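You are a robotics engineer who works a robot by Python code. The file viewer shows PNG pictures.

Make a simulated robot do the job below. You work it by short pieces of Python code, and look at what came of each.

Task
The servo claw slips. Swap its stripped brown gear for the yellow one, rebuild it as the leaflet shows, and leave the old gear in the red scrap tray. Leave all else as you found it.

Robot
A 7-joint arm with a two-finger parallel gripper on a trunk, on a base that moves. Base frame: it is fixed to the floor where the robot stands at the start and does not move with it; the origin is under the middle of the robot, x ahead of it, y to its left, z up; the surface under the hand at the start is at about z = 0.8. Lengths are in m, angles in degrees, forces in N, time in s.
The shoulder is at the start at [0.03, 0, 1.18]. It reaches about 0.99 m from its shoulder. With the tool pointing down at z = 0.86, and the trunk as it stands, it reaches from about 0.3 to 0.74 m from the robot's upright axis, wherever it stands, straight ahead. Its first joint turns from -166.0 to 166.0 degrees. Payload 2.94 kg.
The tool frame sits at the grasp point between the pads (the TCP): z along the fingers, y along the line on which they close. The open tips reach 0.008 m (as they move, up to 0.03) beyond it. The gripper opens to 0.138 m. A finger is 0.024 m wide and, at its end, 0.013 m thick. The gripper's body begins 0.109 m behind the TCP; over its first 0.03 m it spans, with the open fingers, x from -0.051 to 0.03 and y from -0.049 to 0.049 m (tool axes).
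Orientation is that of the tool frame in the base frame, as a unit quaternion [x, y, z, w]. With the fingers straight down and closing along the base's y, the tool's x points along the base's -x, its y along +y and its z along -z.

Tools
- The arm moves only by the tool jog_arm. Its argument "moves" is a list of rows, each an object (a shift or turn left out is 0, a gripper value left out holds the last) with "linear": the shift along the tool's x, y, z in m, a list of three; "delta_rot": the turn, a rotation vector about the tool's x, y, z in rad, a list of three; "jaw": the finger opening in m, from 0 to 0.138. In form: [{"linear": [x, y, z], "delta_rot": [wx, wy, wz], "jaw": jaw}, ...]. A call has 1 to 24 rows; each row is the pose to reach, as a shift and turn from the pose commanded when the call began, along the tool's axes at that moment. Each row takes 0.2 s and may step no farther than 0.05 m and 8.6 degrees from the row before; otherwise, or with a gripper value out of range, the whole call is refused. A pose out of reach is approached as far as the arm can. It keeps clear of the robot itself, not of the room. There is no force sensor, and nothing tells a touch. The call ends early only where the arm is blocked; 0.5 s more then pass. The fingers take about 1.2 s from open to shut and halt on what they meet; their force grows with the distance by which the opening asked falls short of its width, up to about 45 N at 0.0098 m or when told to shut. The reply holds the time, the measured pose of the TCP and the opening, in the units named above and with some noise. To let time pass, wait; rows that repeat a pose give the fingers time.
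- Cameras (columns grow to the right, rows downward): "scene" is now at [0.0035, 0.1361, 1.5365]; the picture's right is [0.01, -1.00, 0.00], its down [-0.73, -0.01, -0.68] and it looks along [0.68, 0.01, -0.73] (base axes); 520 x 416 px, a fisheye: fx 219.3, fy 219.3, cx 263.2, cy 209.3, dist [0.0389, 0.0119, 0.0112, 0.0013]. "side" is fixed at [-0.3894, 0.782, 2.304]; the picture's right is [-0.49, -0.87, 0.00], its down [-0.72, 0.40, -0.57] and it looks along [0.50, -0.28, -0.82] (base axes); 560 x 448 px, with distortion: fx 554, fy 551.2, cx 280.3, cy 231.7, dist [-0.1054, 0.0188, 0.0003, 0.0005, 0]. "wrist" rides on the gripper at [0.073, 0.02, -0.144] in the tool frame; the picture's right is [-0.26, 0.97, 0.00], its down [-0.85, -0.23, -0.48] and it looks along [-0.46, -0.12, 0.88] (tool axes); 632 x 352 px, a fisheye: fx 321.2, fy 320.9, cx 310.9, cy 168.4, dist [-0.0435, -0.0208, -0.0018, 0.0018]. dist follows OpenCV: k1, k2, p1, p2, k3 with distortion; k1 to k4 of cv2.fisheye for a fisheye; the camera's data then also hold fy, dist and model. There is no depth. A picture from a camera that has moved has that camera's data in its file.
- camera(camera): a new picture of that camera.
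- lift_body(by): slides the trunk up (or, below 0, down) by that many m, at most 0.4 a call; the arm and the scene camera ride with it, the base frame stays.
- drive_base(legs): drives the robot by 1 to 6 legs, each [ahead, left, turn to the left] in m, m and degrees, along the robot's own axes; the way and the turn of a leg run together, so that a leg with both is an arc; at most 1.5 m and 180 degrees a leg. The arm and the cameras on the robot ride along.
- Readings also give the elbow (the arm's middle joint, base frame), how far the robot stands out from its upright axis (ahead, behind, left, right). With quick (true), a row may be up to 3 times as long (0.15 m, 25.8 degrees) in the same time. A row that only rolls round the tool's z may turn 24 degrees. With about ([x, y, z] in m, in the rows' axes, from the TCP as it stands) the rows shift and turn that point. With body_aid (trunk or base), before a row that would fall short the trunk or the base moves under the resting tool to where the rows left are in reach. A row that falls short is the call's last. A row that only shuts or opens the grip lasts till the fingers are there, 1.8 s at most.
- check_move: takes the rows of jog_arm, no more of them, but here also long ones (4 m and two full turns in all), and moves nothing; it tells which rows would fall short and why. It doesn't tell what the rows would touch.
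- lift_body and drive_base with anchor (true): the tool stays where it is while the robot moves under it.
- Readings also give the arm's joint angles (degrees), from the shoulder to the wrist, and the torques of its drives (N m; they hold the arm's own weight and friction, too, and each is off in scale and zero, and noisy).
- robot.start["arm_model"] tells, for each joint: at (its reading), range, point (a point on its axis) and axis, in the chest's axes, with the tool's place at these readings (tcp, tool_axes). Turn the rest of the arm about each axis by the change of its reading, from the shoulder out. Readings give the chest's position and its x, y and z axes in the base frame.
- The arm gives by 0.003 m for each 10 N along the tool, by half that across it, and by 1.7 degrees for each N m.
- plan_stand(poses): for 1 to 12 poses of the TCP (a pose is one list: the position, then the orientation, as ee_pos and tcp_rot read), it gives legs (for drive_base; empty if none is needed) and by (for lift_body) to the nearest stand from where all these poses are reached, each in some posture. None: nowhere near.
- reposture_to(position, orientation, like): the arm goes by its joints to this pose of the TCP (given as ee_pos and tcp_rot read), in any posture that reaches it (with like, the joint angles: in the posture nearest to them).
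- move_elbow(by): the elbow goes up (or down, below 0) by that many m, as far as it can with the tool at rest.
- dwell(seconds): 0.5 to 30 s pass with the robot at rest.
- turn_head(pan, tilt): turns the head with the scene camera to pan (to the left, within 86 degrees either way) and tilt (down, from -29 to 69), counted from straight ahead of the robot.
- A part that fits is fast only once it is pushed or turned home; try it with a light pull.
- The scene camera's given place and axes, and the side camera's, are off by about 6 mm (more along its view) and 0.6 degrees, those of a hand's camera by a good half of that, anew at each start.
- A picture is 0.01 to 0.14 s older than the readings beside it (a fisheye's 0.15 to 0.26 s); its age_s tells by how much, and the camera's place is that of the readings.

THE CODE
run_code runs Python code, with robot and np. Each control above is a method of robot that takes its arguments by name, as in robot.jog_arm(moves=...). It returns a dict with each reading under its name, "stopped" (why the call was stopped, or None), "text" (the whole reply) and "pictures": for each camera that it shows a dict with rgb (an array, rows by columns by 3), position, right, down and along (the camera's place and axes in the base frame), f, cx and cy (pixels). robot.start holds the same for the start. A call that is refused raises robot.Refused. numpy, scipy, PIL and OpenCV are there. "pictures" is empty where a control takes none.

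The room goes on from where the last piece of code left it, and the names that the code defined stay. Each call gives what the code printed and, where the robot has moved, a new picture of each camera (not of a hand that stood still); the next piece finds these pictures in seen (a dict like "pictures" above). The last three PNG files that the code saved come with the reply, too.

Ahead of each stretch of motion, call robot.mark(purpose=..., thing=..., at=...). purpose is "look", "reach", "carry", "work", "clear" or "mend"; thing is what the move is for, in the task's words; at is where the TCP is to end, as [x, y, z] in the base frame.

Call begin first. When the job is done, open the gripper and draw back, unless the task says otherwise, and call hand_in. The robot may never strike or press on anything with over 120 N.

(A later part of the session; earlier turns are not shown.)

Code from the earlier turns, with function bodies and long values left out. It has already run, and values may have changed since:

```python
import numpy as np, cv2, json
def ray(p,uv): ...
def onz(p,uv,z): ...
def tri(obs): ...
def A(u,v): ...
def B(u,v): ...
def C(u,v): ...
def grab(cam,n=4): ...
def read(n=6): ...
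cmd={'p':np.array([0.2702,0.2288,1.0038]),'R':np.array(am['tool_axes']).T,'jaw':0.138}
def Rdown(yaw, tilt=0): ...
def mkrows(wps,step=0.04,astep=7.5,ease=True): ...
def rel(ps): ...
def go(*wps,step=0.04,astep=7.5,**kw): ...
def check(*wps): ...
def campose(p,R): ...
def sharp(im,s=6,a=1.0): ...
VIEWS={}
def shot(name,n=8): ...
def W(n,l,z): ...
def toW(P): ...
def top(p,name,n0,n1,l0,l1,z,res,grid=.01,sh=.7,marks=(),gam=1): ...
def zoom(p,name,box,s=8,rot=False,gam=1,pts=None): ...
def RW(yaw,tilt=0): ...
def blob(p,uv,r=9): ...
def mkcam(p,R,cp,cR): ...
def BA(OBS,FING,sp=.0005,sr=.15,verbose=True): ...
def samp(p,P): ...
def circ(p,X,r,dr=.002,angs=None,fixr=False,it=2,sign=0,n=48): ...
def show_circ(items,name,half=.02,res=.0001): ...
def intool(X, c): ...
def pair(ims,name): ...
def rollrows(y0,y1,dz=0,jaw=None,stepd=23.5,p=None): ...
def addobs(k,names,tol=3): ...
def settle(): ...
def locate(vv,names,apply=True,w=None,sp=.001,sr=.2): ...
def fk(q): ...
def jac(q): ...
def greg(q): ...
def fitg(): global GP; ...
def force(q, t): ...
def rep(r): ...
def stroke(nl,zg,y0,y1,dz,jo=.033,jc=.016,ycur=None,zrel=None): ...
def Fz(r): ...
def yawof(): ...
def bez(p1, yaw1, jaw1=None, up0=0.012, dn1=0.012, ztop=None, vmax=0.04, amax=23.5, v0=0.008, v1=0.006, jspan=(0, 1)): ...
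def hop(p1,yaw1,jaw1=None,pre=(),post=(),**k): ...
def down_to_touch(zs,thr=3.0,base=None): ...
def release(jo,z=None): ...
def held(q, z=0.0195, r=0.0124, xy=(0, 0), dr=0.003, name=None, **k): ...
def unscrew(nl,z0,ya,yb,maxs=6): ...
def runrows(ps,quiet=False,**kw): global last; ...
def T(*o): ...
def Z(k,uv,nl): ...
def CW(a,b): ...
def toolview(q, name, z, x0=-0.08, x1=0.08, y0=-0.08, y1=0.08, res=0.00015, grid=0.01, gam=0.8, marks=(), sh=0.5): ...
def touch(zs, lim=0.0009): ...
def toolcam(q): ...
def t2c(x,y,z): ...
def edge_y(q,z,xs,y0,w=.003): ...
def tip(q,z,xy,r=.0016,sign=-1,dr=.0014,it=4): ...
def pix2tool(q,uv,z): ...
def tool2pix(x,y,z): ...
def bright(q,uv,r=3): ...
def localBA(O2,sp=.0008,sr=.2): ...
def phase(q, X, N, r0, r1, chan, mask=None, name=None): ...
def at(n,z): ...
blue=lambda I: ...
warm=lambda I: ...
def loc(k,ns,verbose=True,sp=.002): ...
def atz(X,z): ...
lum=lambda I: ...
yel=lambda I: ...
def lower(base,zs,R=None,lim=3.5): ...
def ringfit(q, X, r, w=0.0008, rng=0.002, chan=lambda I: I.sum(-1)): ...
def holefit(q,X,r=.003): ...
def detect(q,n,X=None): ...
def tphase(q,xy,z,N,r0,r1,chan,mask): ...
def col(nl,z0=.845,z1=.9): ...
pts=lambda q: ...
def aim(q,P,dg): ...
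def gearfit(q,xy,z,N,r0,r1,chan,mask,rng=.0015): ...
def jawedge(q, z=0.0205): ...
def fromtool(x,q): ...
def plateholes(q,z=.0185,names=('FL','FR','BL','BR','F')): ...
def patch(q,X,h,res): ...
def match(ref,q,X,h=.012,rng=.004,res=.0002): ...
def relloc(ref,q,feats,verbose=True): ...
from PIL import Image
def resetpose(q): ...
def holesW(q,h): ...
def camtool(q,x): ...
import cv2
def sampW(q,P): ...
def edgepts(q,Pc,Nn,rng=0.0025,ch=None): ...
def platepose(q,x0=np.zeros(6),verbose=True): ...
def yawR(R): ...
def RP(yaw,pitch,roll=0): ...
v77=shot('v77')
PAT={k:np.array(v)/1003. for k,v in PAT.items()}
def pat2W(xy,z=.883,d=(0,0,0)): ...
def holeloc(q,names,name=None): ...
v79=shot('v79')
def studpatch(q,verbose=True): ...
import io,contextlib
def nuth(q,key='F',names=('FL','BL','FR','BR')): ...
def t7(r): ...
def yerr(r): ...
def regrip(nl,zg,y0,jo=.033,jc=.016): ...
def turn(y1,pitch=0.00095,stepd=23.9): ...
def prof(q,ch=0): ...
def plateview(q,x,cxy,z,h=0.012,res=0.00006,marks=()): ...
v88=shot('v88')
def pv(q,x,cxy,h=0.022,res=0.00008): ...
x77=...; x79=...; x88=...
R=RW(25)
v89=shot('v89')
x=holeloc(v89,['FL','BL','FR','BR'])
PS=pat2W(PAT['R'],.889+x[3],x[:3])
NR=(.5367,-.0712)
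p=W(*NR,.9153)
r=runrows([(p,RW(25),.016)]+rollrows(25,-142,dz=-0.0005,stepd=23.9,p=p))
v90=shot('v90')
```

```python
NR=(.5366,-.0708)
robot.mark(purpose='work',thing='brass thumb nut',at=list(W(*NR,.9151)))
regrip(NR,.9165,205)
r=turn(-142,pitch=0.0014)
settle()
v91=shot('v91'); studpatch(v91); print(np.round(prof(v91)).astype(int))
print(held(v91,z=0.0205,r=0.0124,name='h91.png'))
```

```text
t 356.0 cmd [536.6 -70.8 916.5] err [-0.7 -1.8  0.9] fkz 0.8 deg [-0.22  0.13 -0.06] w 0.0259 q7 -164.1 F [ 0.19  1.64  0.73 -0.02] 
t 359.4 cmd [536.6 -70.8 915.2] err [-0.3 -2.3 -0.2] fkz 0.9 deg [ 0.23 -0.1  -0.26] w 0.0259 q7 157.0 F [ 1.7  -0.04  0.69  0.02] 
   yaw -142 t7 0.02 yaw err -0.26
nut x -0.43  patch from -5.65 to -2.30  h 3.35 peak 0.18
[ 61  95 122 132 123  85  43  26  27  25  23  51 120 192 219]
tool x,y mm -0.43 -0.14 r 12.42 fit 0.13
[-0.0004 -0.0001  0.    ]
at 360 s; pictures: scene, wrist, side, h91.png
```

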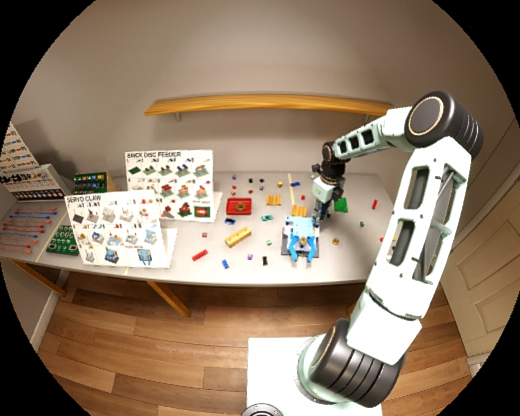

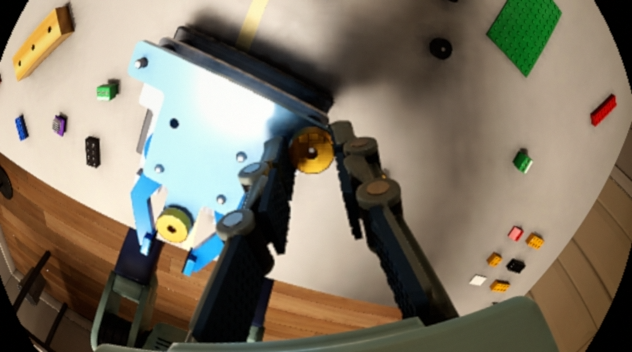

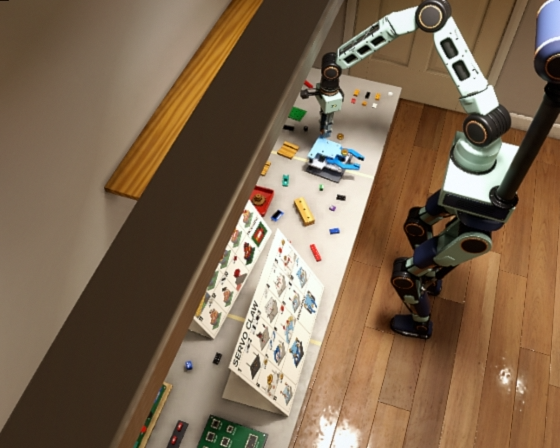

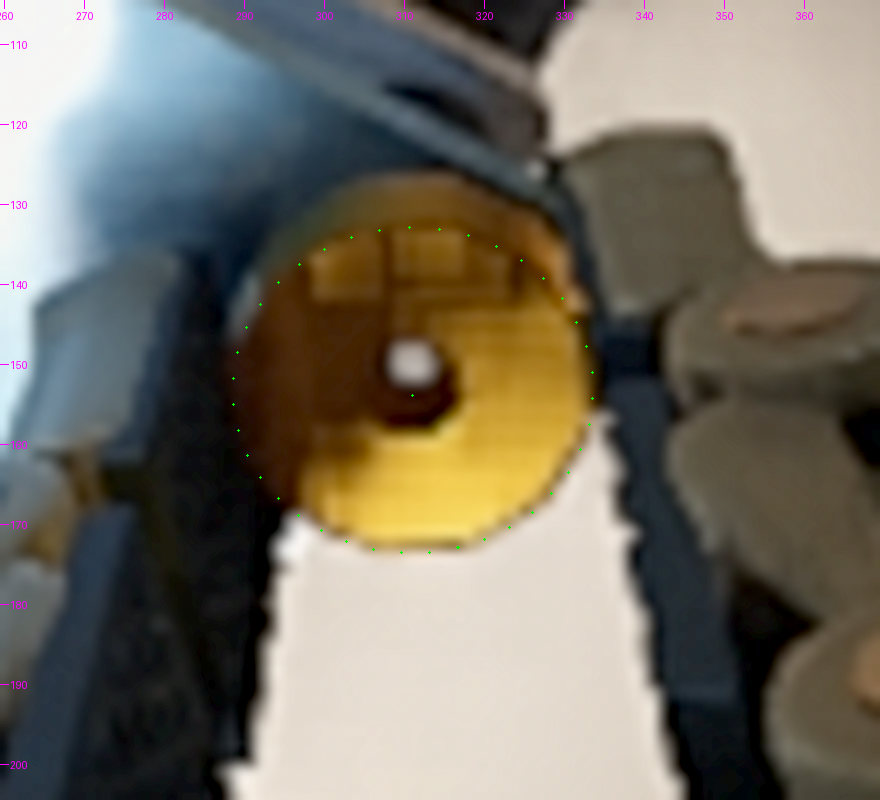

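```python
robot.mark(purpose='work',thing='brass thumb nut',at=list(W(*NR,.9136)))
for zg in (.9155,.9146):
    regrip(NR,zg,205)
    r=turn(-142,pitch=0.00098)
    if t7(r)>0.15: break
settle()
v92=shot('v92'); studpatch(v92); print(np.round(prof(v92)).astype(int))
print(held(v92,z=0.0205,r=0.0124,name='h92.png'))
```

```text
t 364.7 cmd [536.6 -70.8 915.5] err [-0.5 -1.   1.3] fkz 0.5 deg [0.13 0.22 0.04] w 0.0255 q7 -164.7 F [-1.45  2.74  0.56  0.02] 
t 368.1 cmd [536.6 -70.8 914.6] err [-1.3 -1.4 -0.3] fkz 0.8 deg [ 0.32 -0.03 -0.26] w 0.0255 q7 157.1 F [-0.45 -1.51 -1.87  0.06] 
   yaw -142 t7 0.07 yaw err -0.26
t 373.1 cmd [536.6 -70.8 914.6] err [-0.8 -2.2  1.8] fkz 2.1 deg [ 0.1   0.06 -0.21] w 0.026 q7 -164.1 F [ 0.13  1.32 -0.39  0.04] 
t 376.6 cmd [536.6 -70.8 913.7] err [-0.8 -1.4  1.2] fkz 0.9 deg [ 0.18  0.15 -0.19] w 0.026 q7 158.8 F [0.53 0.62 1.09 0.03] 
   yaw -142 t7 0.04 yaw err -0.19
nut x -0.30  patch from -5.55 to -0.95  h 4.60 peak 0.09
[ 51  75  95 102 100  94  76  43  18  14  18  56 126 191 216]
tool x,y mm -0.3 -0.24 r 12.47 fit 0.17
[-0.0003 -0.0002  0.    ]
at 377 s; pictures: scene, wrist, side, h92.png
```

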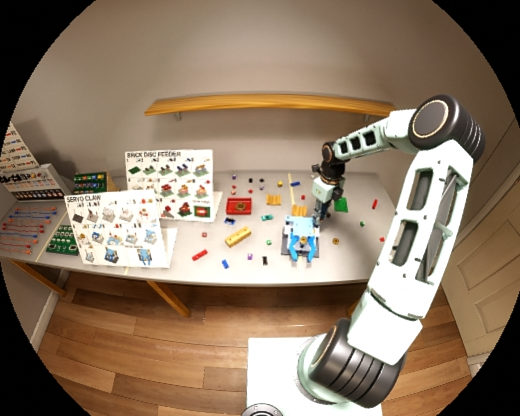

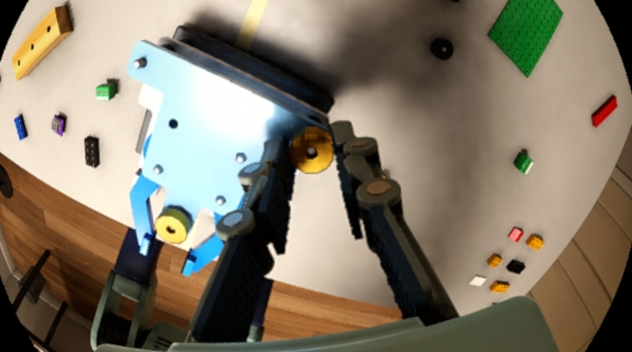

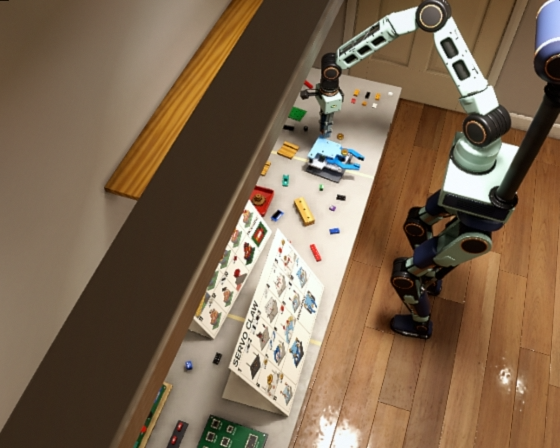

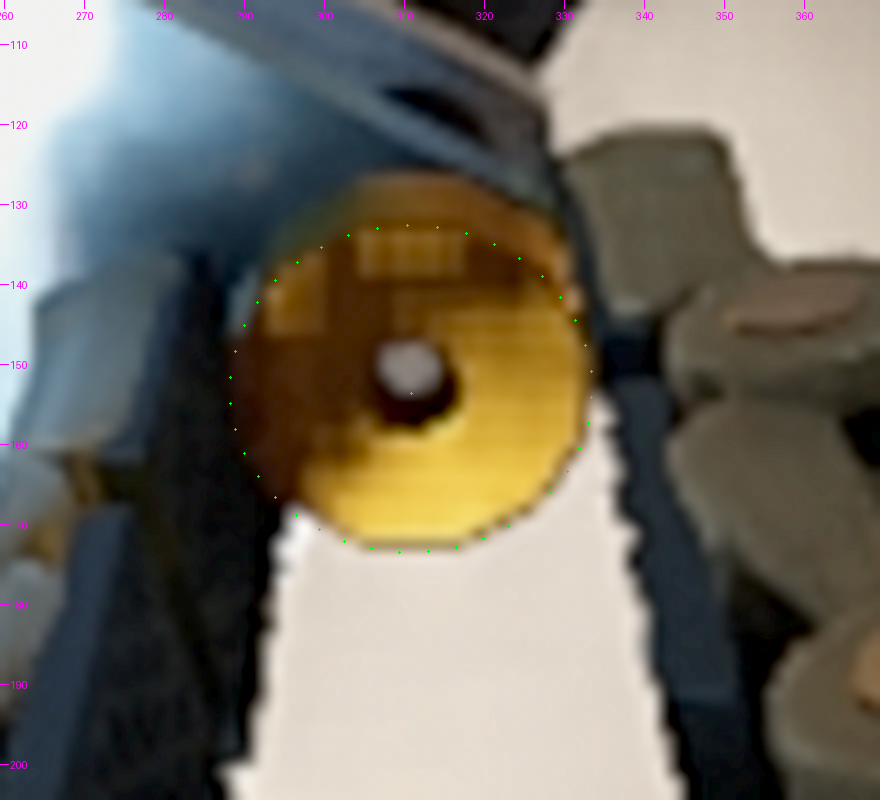

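```python
robot.mark(purpose='work',thing='brass thumb nut',at=list(W(*NR,.9128)))
regrip(NR,.9137,205)
for y in (-9,-56,-100,-142):
    r=turn(y)
    if t7(r)>0.27: break
settle()
v93=shot('v93'); studpatch(v93); print(np.round(prof(v93)).astype(int))
print(held(v93,z=0.0205,r=0.0124,name='h93.png'))
print(r['joint angles'], r["joints allow a turn about the tool's z of"])
```

```text
t 381.8 cmd [536.6 -70.8 913.7] err [-0.8 -1.5 -0.1] fkz -0.1 deg [-0.13  0.19 -0.06] w 0.0257 q7 -164.3 F [-1.14  3.38 -0.42  0.04] 
t 384.1 cmd [536.6 -70.8 913.1] err [ 1.7 -1.7 -0.6] fkz 0.3 deg [ 0.06 -0.22 -0.17] w 0.0257 q7 42.1 F [ 2.78  3.05 -1.78  0.08] 
   yaw -9 t7 0.09 yaw err -0.17
t 384.8 cmd [536.6 -70.8 913. ] err [ 0.2 -2.  -0.5] fkz -1.1 deg [-0.04 -0.34  0.06] w 0.0257 q7 84.8 F [ 3.27  2.19 -2.46  0.09] 
   yaw -56 t7 0.12 yaw err 0.06
t 385.7 cmd [536.6 -70.8 912.9] err [-0.4 -2.2 -0.5] fkz -0.7 deg [-0.16 -0.04 -0.11] w 0.0257 q7 123.2 F [ 1.12  0.37 -1.04  0.22] 
   yaw -100 t7 0.24 yaw err -0.11
t 387.1 cmd [536.6 -70.8 912.8] err [-0.3 -1.3  0.3] fkz -1.2 deg [ 0.01  0.16 -0.03] w 0.0257 q7 158.6 F [ 0.65  2.72 -8.67 -0.  ] 
   yaw -142 t7 -0.01 yaw err -0.03
nut x -0.58  patch from -5.00 to -0.10  h 4.90 peak 0.22
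[ 59  78 115 140 145 143 131 101  54  19  12  37  91 158 204]
tool x,y mm -0.58 -0.31 r 12.63 fit 0.13
[-0.0006 -0.0003  0.    ]
[33.2, 44.4, 34.4, 99.2, -32.8, 47.0, 158.6] [80.0, -350.0]
at 388 s; pictures: scene, wrist, side, h93.png
```

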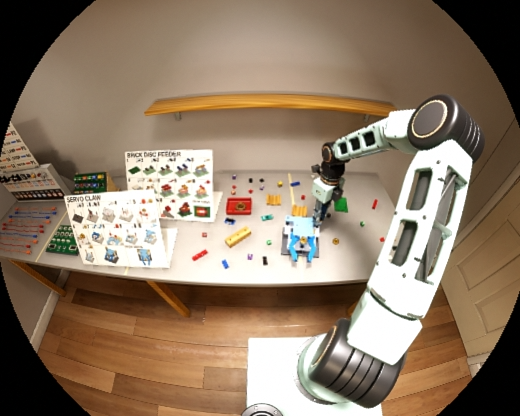

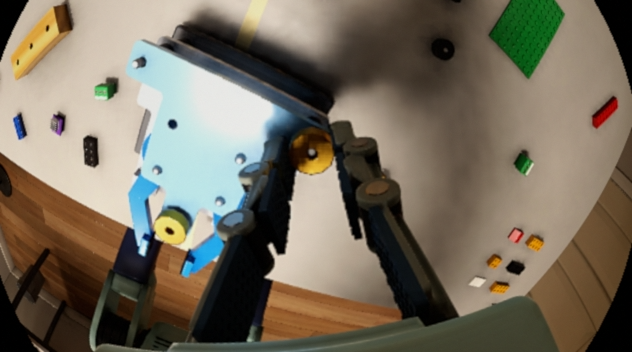

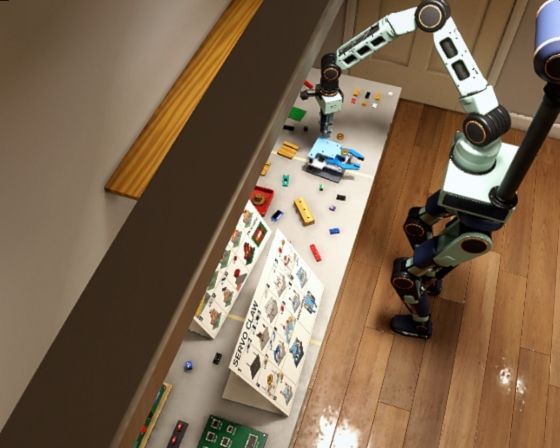

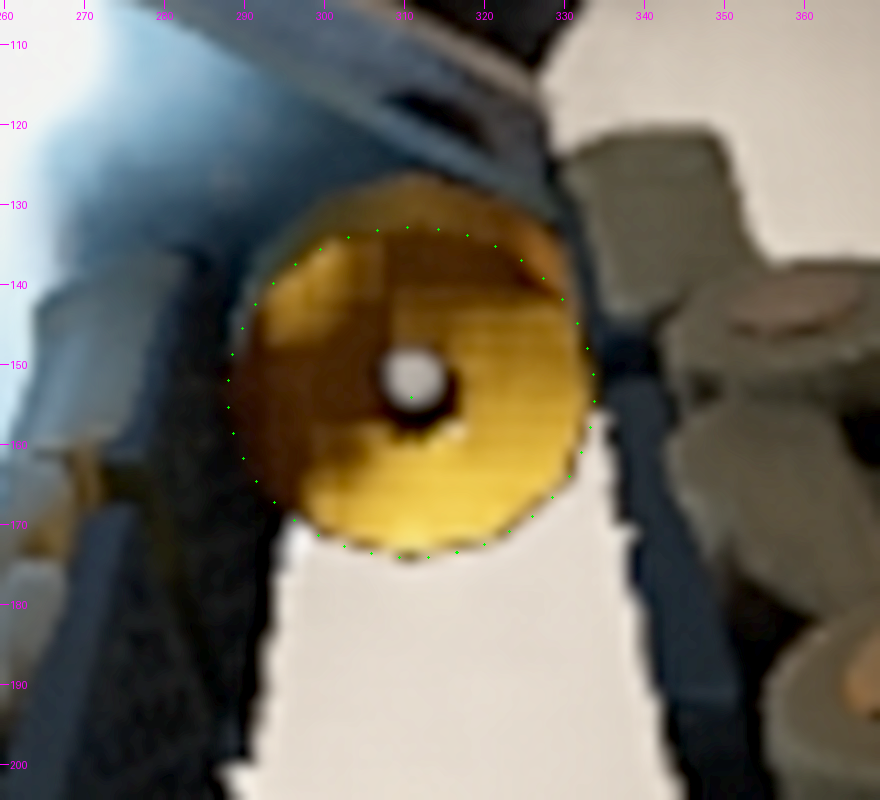

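```python
r=turn(-148)
print(r['joint torques'], r['joint angles'])
```

```text
t 388.1 cmd [536.6 -70.8 912.8] err [-0.5 -1.4  0.3] fkz -0.0 deg [-0.02  0.41  0.93] w 0.0257 q7 161.3 F [ 0.79  2.54 -9.15  0.28] 
   yaw -148 t7 0.28 yaw err 0.93
[1.98, -26.23, 0.86, -8.8, -0.15, 0.14, 0.42] [31.3, 43.5, 31.5, 99.1, -29.6, 46.2, 161.3]
at 388 s; pictures: scene, wrist, side
```

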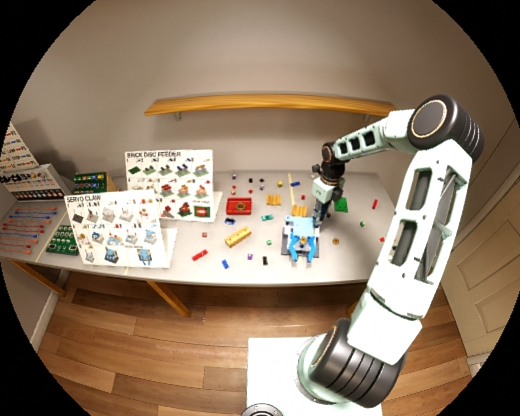

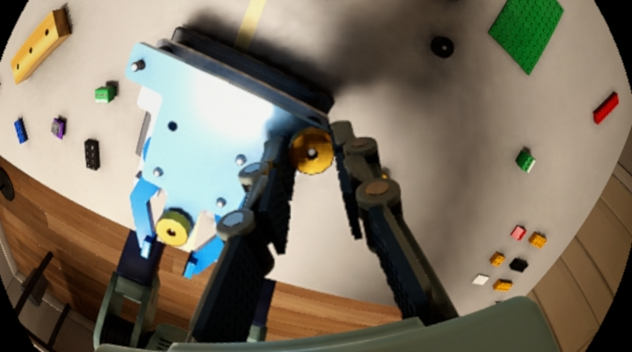

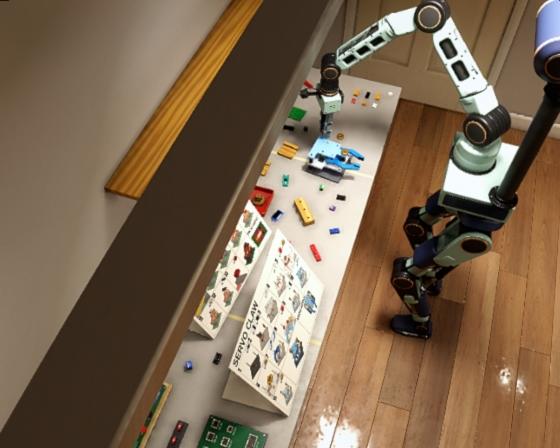

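```python
robot.mark(purpose='clear',thing='brass thumb nut',at=list(W(*NR,.94)))
r=runrows([(cmd['p'].copy(),cmd['R'],0.040)])
PL=W(.4946,-.1499,.8298)
robot.mark(purpose='reach',thing='brass thumb nut',at=list(PL))
ps=bez(PL,-5,0.040,up0=0.025,dn1=0.03,ztop=0.955)
for p_,R_,j in ps: print(np.round(toW(p_)*1000,1),round(yawR(R_),1),round(j,3))
P=np.array([toW(p_) for p_,_,_ in ps])
assert all(z>0.925 for n,l,z in P if -0.122<l<-0.074)
r=hop(PL,-5,0.040,up0=0.025,dn1=0.03,ztop=0.955)
settle()
v94=shot('v94')
print(held(v94,z=0.020,r=0.0125,name='h94.png'))
```

```text
t 389.5 cmd [536.6 -70.8 912.8] err [-0.3 -1.4  0.5] fkz -0.2 deg [0.09 0.07 0.1 ] w 0.0404 q7 162.3 F [ 1.05  0.75 -3.11  0.  ] 
[536.6 -70.8 927.2] -148.0 0.04
[536.5 -71.  939.6] -143.5 0.04
[535.7 -72.5 942.7] -135.4 0.04
[534.2 -75.3 945.5] -127.3 0.04
[532.2 -79.1 947.8] -119.2 0.04
[529.7 -83.9 949.5] -111.1 0.04
[526.7 -89.4 950.5] -103.0 0.04
[523.5 -95.4 950.7] -94.9 0.04
[ 520.1 -101.9  949.9] -86.8 0.04
[ 516.6 -108.5  948. ] -78.7 0.04
[ 513.  -115.2  944.9] -70.6 0.04
[ 509.5 -121.8  940.4] -62.5 0.04
[ 506.2 -128.1  934.5] -54.4 0.04
[ 503.1 -133.9  927. ] -46.3 0.04
[ 500.3 -139.1  917.8] -38.2 0.04
[ 498.  -143.5  906.8] -30.1 0.04
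[ 496.2 -146.8  893.9] -22.0 0.04
[ 495.1 -149.   878.8] -13.9 0.04
[ 494.6 -149.9  861.6] -5.8 0.04
[ 494.6 -149.9  840.6] -5.0 0.04
[ 494.6 -149.9  829.8] -5.0 0.04
t 394.2 cmd [ 494.6 -149.9  829.8] err [-1.2 -1.9 -0.4] fkz 0.5 deg [-0.07  0.22 -0.18] w 0.0404 q7 31.6 F [-0.19  0.92 -1.05  0.06] 
tool x,y mm 0.37 -1.19 r 12.45 fit 0.27
[ 0.0004 -0.0012  0.    ]
at 395 s; pictures: scene, wrist, side, h94.png
```

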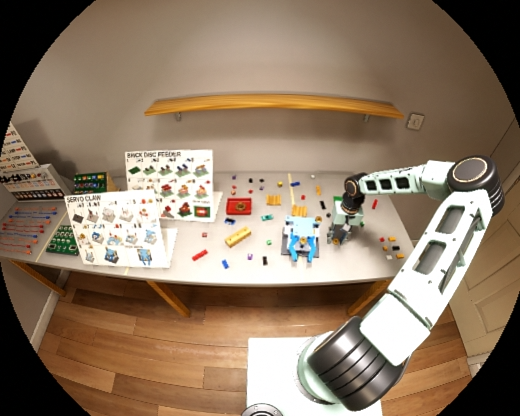

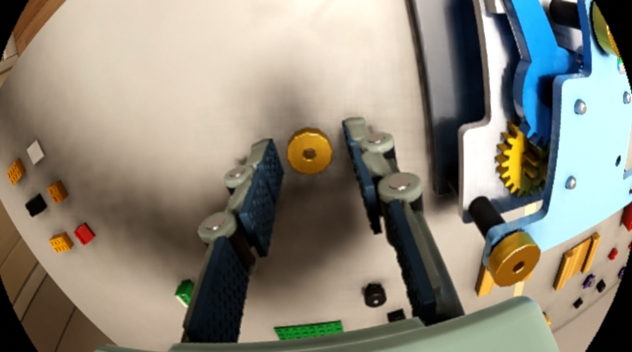

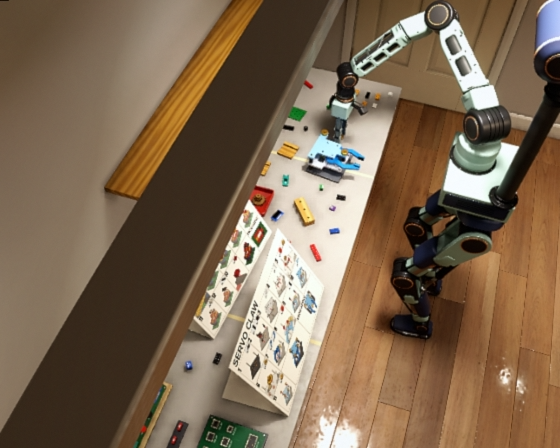

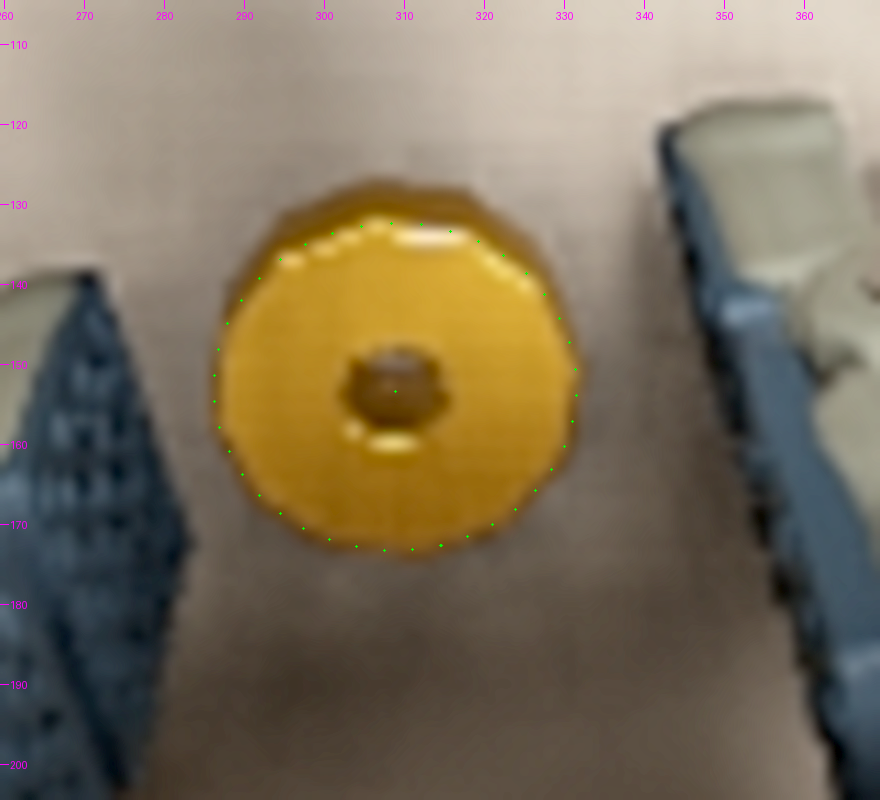

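```python
p=cmd['p']+cmd['R']@np.array([0.0003,-0.0010,0])
robot.mark(purpose='reach',thing='brass thumb nut',at=list(p))
r=runrows([(p,cmd['R'],0.036),(p,cmd['R'],0.016)])
assert 0.024<r['width']<0.028
NL=(.5498,.0447)
robot.mark(purpose='carry',thing='brass thumb nut',at=list(W(*NL,.917)))
ps=bez(W(*NL,.9240),140,None,up0=0.06,dn1=0.015,ztop=0.965)
for p_,R_,j in ps: print(np.round(toW(p_)*1000,1),round(yawR(R_),1),round(j,3))
P=np.array([toW(p_) for p_,_,_ in ps])
assert all(z>0.932 for n,l,z in P if -0.118<l<0.04)
r=hop(W(*NL,.9240),140,None,up0=0.06,dn1=0.015,ztop=0.965)
settle()
v95=shot('v95')
print(held(v95,z=0.0205,r=0.0124))
toolview(v95,'t95.png',0.041,-0.05,0.07,-0.03,0.12,res=0.00013)
x=holeloc(v95,['FL','FR','BL','BR'])
PS=pat2W(PAT['L'],.889+x[3],x[:3]); print(np.round(toW(PS)*1000,2), np.round(v95['tR'].T@(PS-v95['tp'])*1000,2))
Image.fromarray(np.hstack([pv(v95,x,PAT['L']),pv(v95,x,PAT['R'])])).save('st.png')
```

```text
t 395.5 cmd [ 494.2 -150.9  829.8] err [-1.  -2.2 -0.1] fkz 0.4 deg [-0.07  0.22 -0.08] w 0.0256 q7 31.6 F [-0.1   0.65 -0.25 -0.05] 
[ 494.2 -150.9  845.3] -5.0 0.016
[ 494.2 -150.9  874.5] -5.0 0.016
[ 494.4 -150.2  898.4] -0.0 0.016
[ 495.5 -146.2  911.3] 8.3 0.016
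[ 497.6 -139.1  922.5] 16.7 0.016
[ 500.4 -129.2  932. ] 25.0 0.016
[ 503.8 -117.1  940. ] 33.3 0.016
[ 507.8 -103.2  946.5] 41.6 0.016
[512.1 -87.9 951.6] 50.0 0.016
[516.7 -71.6 955.3] 58.3 0.016
[521.5 -54.9 957.8] 66.6 0.016
[526.3 -38.1 959.2] 75.0 0.016
[530.9 -21.7 959.5] 83.3 0.016
[535.4  -6.1 958.8] 91.6 0.016
[539.4   8.2 957.1] 99.9 0.016
[543.   20.7 954.6] 108.3 0.016
[545.9  31.1 951.4] 116.6 0.016
[548.1  38.8 947.5] 124.9 0.016
[549.5  43.5 943. ] 133.3 0.016
[549.8  44.7 935.5] 140.0 0.016
[549.8  44.7 924. ] 140.0 0.016
t 400.3 cmd [549.8  44.7 924. ] err [-0.7 -2.5  0.4] fkz 0.7 deg [-0.11 -0.23  0.26] w 0.0256 q7 -89.9 F [ 0.5   0.69 -0.16  0.01] 
tool x,y mm -0.57 -0.23 r 12.53 fit 0.27
[-0.0006 -0.0002  0.    ]
FL [483.31  19.34 883.  ] 3.25 0.1
FR [477.98 -27.55 883.  ] 3.36 0.11
BL [518.69  15.11 883.  ] 2.76 0.13
BR [513.25 -31.66 883.  ] 3.31 0.09
plate off n,l [-0.11  2.11] rot -0.16 dz 0.03 res [-0.15 -0.16  0.03 -0.16 -0.03  0.25  0.15  0.04  0.01 -0.11]
[550.14  45.18 889.03] [-0.05 -0.58 34.97]
at 401 s; pictures: scene, wrist, side, t95.png, st.png
```

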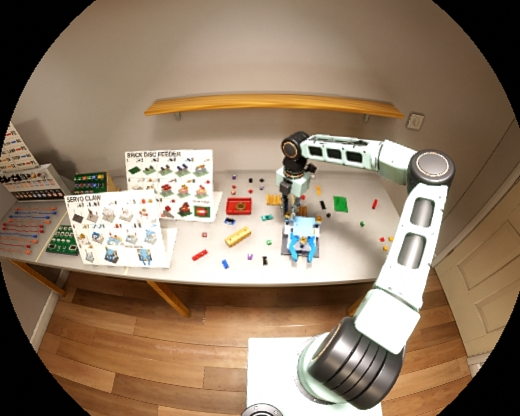

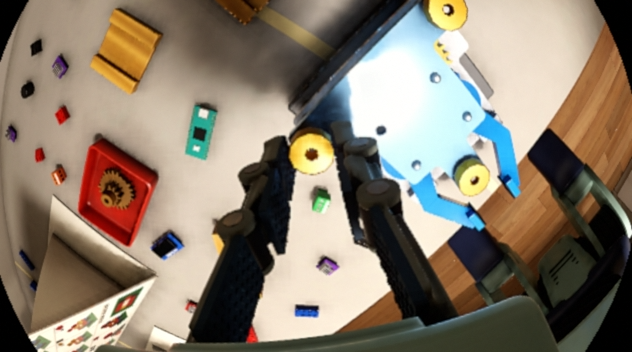

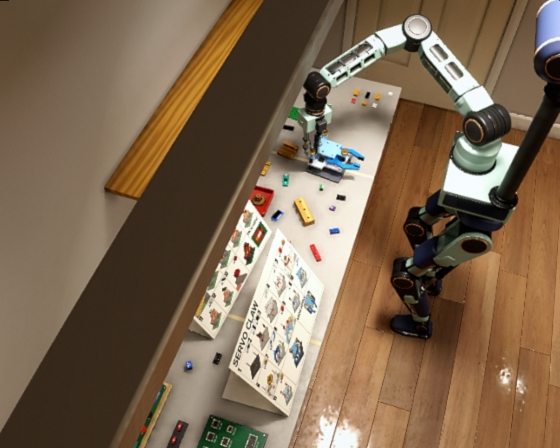

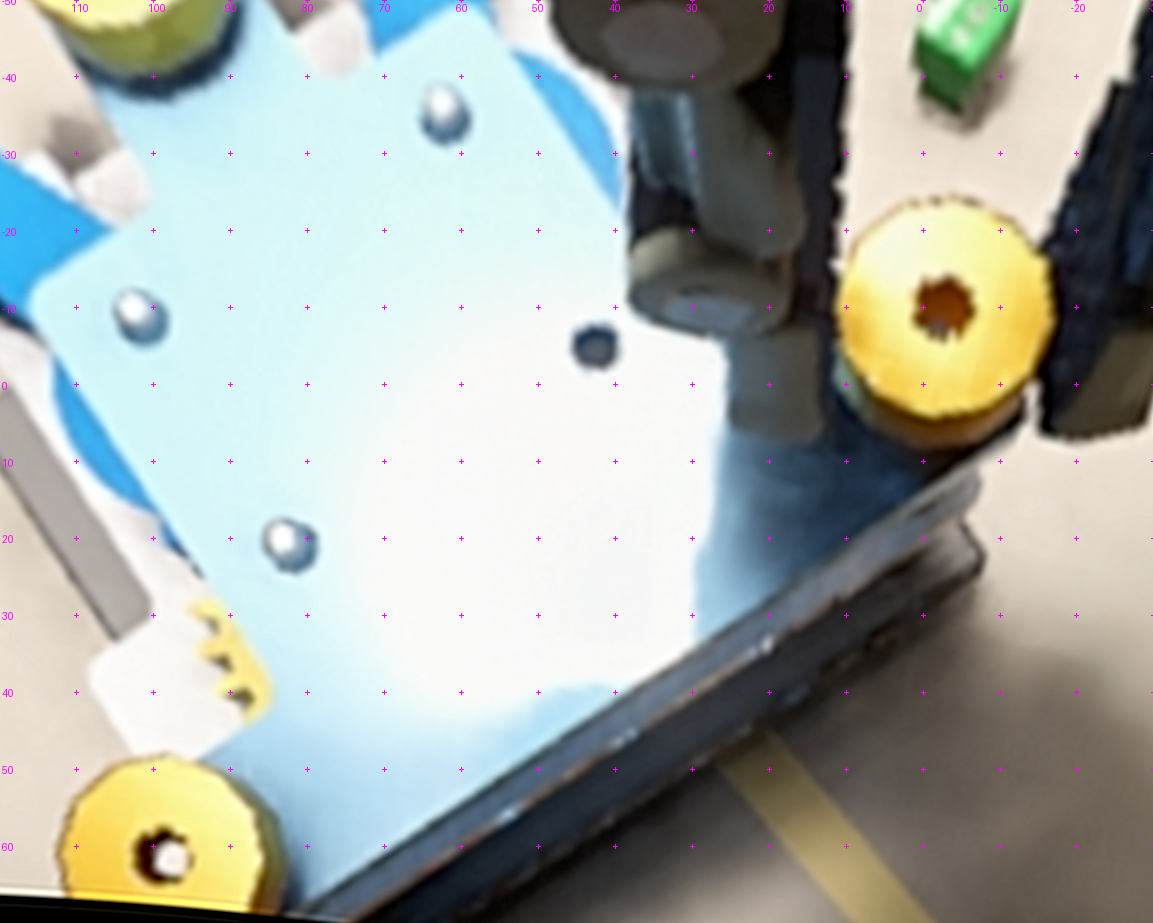

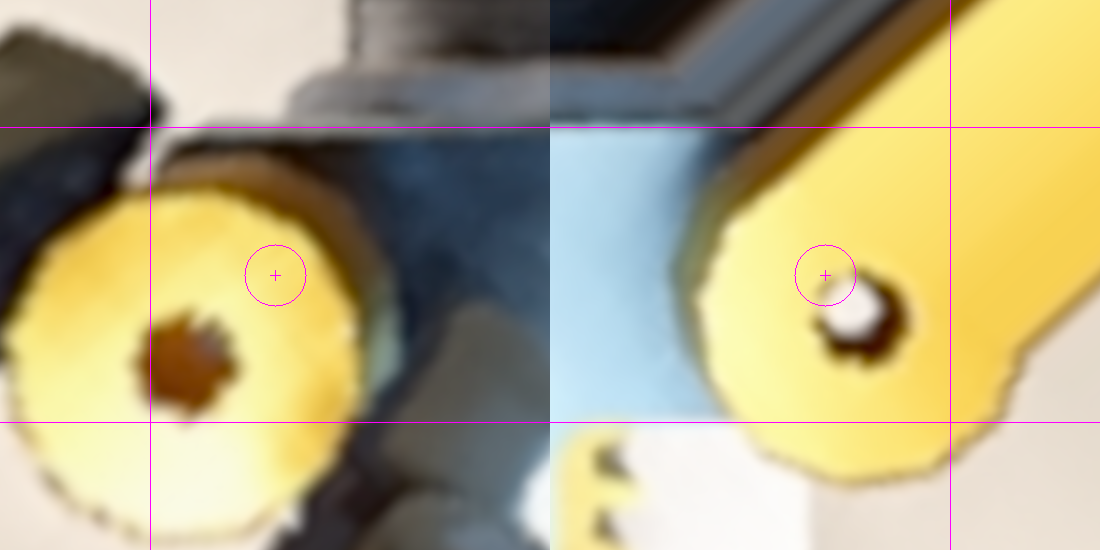

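```python
NL=(.5500,.0447)
R=RW(140)
r=runrows([(W(*NL,.9215),R,.016),(W(*NL,.9185),R,.016),(W(*NL,.9160),R,.016),(W(*NL,.9160),R,.016),(W(*NL,.9160),R,.016)])
v96=shot('v96'); studpatch(v96); print(np.round(prof(v96)).astype(int))
print(held(v96,z=0.0205,r=0.0124,name='h96.png'))
print(r['joint torques'])
```

```text
t 401.8 cmd [550.   44.7 916. ] err [ 0.7 -2.7  6.1] fkz 6.2 deg [-0.11 -0.35  0.15] w 0.0256 q7 -89.7 F [-1.12 -2.47 10.86 -0.07] 
nut x -0.61  patch from -9.00 to -5.55  h 3.45 peak 0.06
[219 163 108  77  84  94  96  93  91  88  83  86 124 188 235]
tool x,y mm -0.61 -0.21 r 12.54 fit 0.26
[-0.0006 -0.0002  0.    ]
[-0.29, -16.83, 3.03, -2.46, 0.28, -0.96, 0.08]
at 402 s; pictures: scene, wrist, side, h96.png
```

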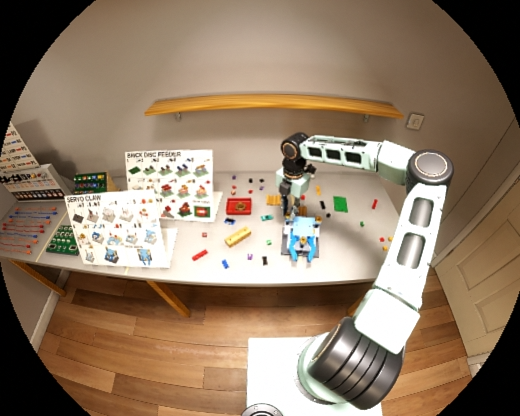

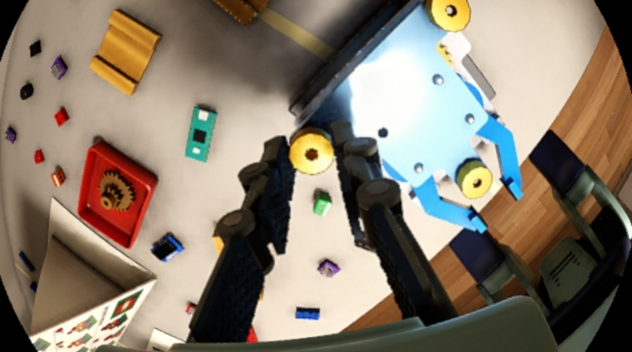

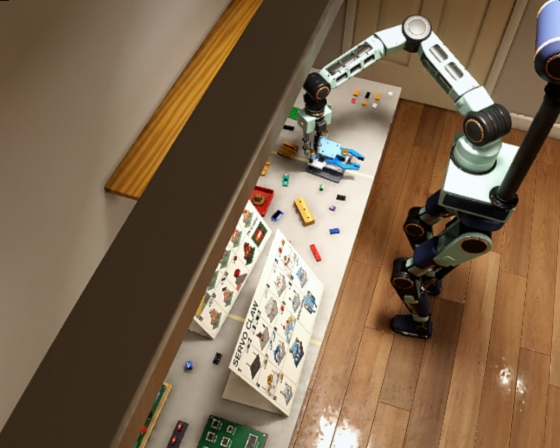

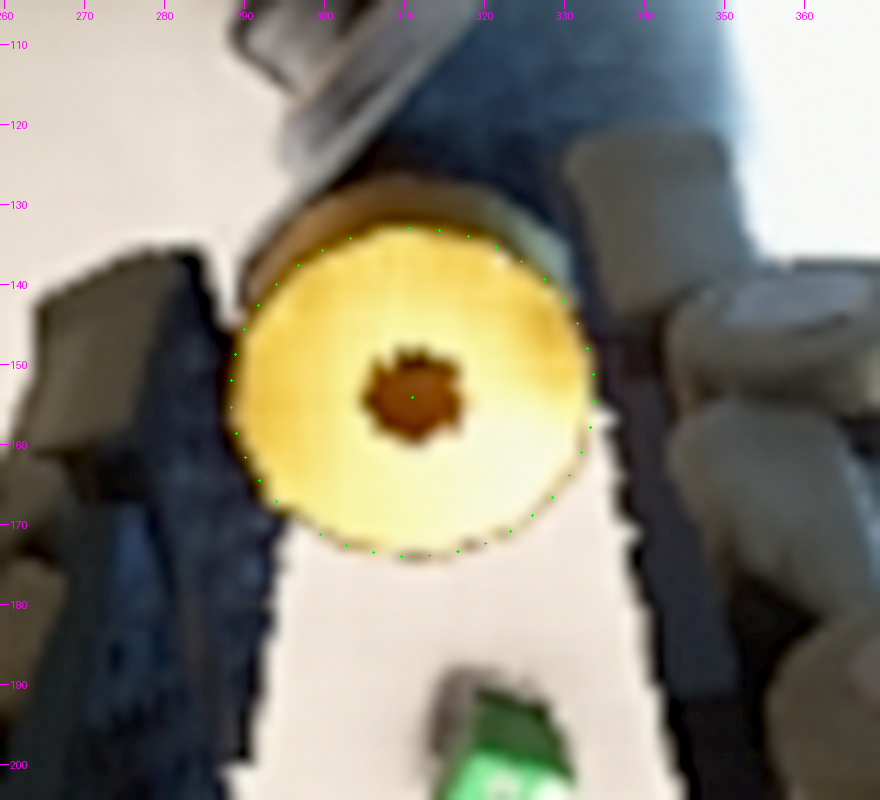

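```python
x=holeloc(v96,['FL','FR','BL','BR'])
PS=pat2W(PAT['L'],.890+x[3],x[:3]); print(np.round(toW(PS)*1000,2), np.round(v96['tR'].T@(PS-v96['tp'])*1000,2))
ims=[]
for v,nm in [('v96',['FL','FR','BL','BR']),('v88',['FL','FR','BL','BR']),('v78',['FL','BL','FR']),('v91',['FL','FR','BL','BR']),('v93',['FL','FR','BL','BR']),('v85',['FL','BL'])]:
    q=VIEWS[v]; print(v); x=holeloc(q,nm)
    ims.append(pv(q,x,PAT['L'],h=0.02,res=0.00008))
    print('cam in plate frame',np.round((toW(q['position'])-toW(pat2W(PAT['L'])))*1000,1))
Image.fromarray(np.vstack([np.hstack(ims[:3]),np.hstack(ims[3:])])).save('st.png')
```

```text
FL [485.78  18.28 883.  ] 3.17 0.11
FR [478.66 -27.82 883.  ] 2.21 0.13
BL [520.28  14.32 883.  ] 2.74 0.05
BR [514.91 -31.27 883.  ] 3.14 0.1
plate off n,l [0.44 1.78] rot -0.46 dz -1.92 res [-0.05  0.8  -1.17 -0.89  0.01  0.41  1.11 -0.33 -0.48 -0.31]
[550.96  44.64 888.08] [ 0.78 -0.57 27.92]
v96
FL [485.78  18.28 883.  ] 3.17 0.11
FR [478.66 -27.82 883.  ] 2.21 0.13
BL [520.28  14.32 883.  ] 2.74 0.05
BR [514.91 -31.27 883.  ] 3.14 0.1
plate off n,l [0.44 1.78] rot -0.46 dz -1.92 res [-0.05  0.8  -1.17 -0.89  0.01  0.41  1.11 -0.33 -0.48 -0.31]
cam in plate frame [ 43.6 -60.3 172.2]
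v88
FL [482.95  16.6  883.  ] 3.3 0.1
FR [477.92 -31.09 883.  ] 2.98 0.11
BL [518.09  12.51 883.  ] 2.88 0.16
BR [513.27 -35.06 883.  ] 2.87 0.16
plate off n,l [-0.64 -1.44] rot 0.29 dz 1.38 res [-0.37 -0.16  0.11 -0.16 -0.14  0.33  0.33 -0.    0.34  0.2 ]
cam in plate frame [ -87.8 -127.1  180.2]
v78
FL [483.22  18.7  883.  ] 3.21 0.11
BL [518.08  14.9  883.  ] 2.9 0.06
FR [477.46 -27.91 883.  ] 1.83 0.0
plate off n,l [-0.62  1.83] rot -0.25 dz -0.43 res [-0.    0.37  0.13 -0.17 -0.11 -0.19 -0.11 -0.16]
cam in plate frame [-51.6 -97.3 172.7]
v91
FL [483.17  15.69 883.  ] 3.21 0.1
FR [478.25 -31.07 883.  ] 3.17 0.12
BL [518.32  11.92 883.  ] 2.72 0.09
BR [513.24 -34.74 883.  ] 3.25 0.13
plate off n,l [-0.61 -1.01] rot 0.3 dz -0.66 res [-0.05 -0.14 -0.02  0.03 -0.08  0.05  0.13  0.07 -0.17  0.2 ]
cam in plate frame [ 56.  -84.1 171.3]
v93
FL [483.22  16.17 883.  ] 3.22 0.13
FR [478.04 -30.84 883.  ] 3.35 0.15
BL [518.71  12.14 883.  ] 2.66 0.05
BR [513.19 -34.7  883.  ] 3.35 0.17
plate off n,l [-0.05 -0.99] rot 0.0 dz 0.14 res [ 0.01 -0.2  -0.02 -0.05 -0.16  0.22  0.16  0.01  0.04  0.  ]
cam in plate frame [ 56.  -84.1 169. ]
v85
FL [483.21  16.98 883.  ] 2.5 0.19
BL [518.87  13.26 883.  ] 3.97 0.36
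plate off n,l [-0.35  0.44] rot 0.28 dz 1.14 res [ 0.21 -0.08 -0.24  0.07  0.29  0.19]
cam in plate frame [-107.6   30.7  168.9]
at 402 s; pictures: st.png
```

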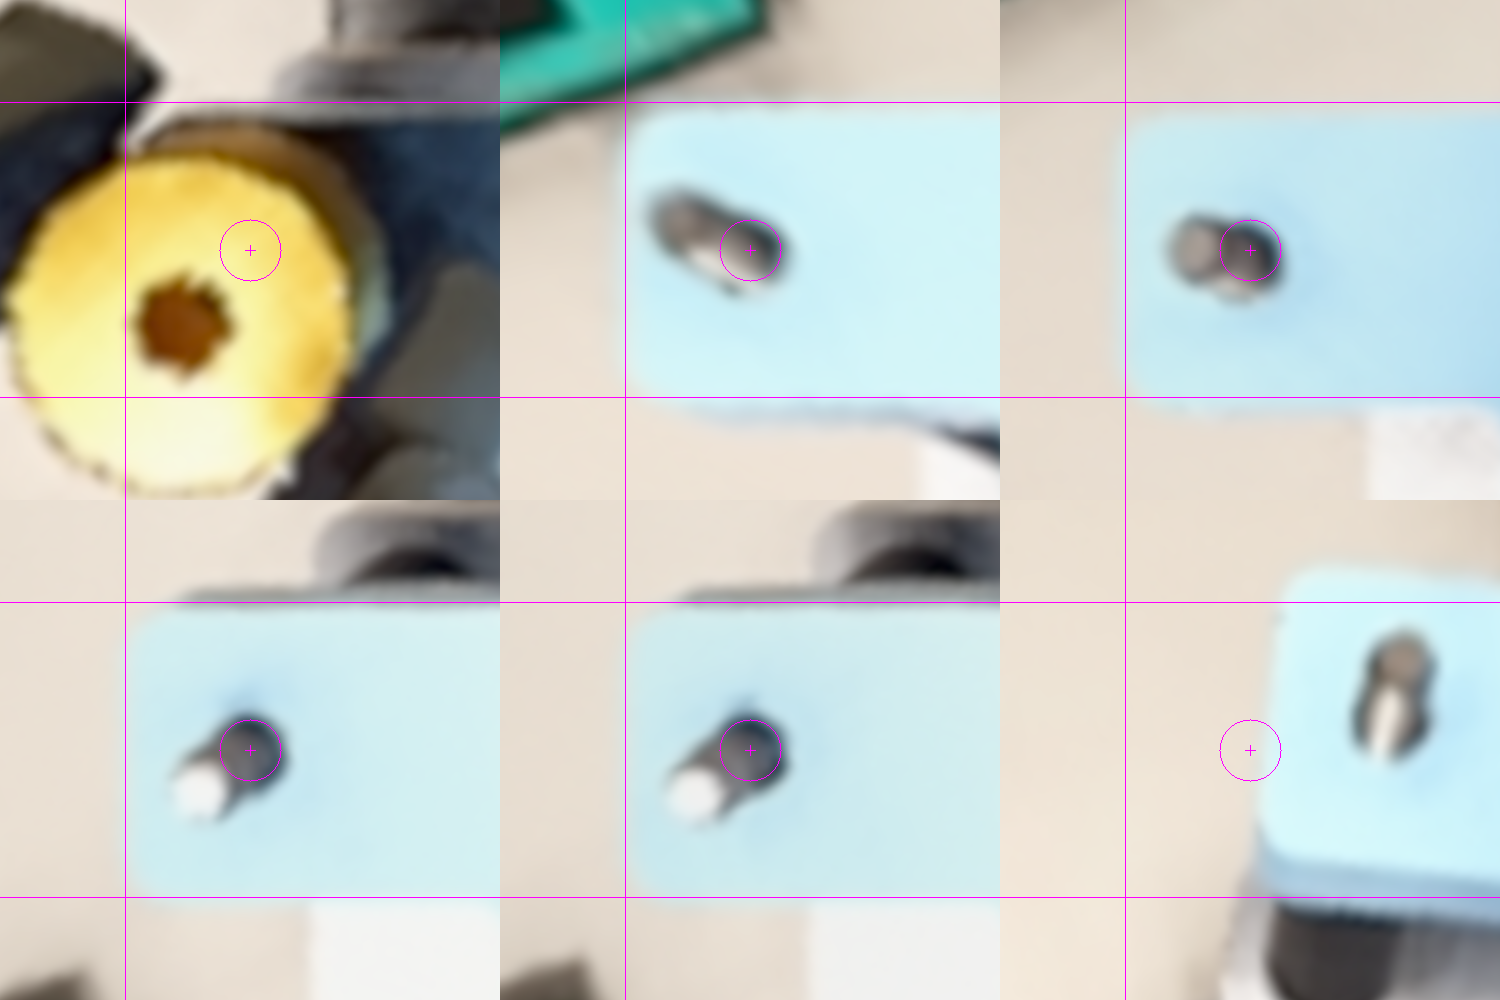

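```python
robot.mark(purpose='mend',thing='brass thumb nut',at=list(W(.5487,.0454,.9175)))
r=runrows([(W(*NL,.9225),R,.016),(W(.5487,.0454,.9225),R,.016),(W(.5487,.0454,.9200),R,.016),(W(.5487,.0454,.9175),R,.016),(W(.5487,.0454,.9175),R,.016),(W(.5487,.0454,.9175),R,.016)])
NL=(.5487,.0454)
v97=shot('v97'); studpatch(v97); print(np.round(prof(v97)).astype(int))
print(held(v97,z=0.0205,r=0.0124,name='h97.png'))
print(r['joint torques'])
x=holeloc(v97,['FL','FR','BL','BR'])
Image.fromarray(pv(v97,x,PAT['L'],h=0.02,res=0.00008)).save('st.png')
```

```text
t 403.1 cmd [548.7  45.4 917.5] err [ 0.8 -1.4 -0.4] fkz 0.1 deg [-0.11 -0.23  0.15] w 0.0256 q7 -89.2 F [ 1.12 -0.99 -0.57  0.02] 
nut x -0.74  patch from -5.70 to -2.80  h 2.90 peak 0.46
[201 183 207 207 163  97  52  45  49  47  44  66 126 198 234]
tool x,y mm -0.74 -0.13 r 12.66 fit 0.16
[-0.0007 -0.0001  0.    ]
[-0.26, -21.97, 5.57, -2.95, 0.45, -0.18, 0.18]
FL [482.35  18.29 883.  ] 3.17 0.08
FR [477.22 -28.9  883.  ] 3.28 0.1
BL [517.82  14.42 883.  ] 2.82 0.09
BR [512.52 -32.79 883.  ] 3.29 0.06
plate off n,l [-0.52  1.09] rot 0.13 dz 0.79 res [-0.12 -0.08 -0.03  0.01  0.12  0.04  0.01  0.    0.2   0.09]
at 403 s; pictures: scene, wrist, side, h97.png, st.png
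```

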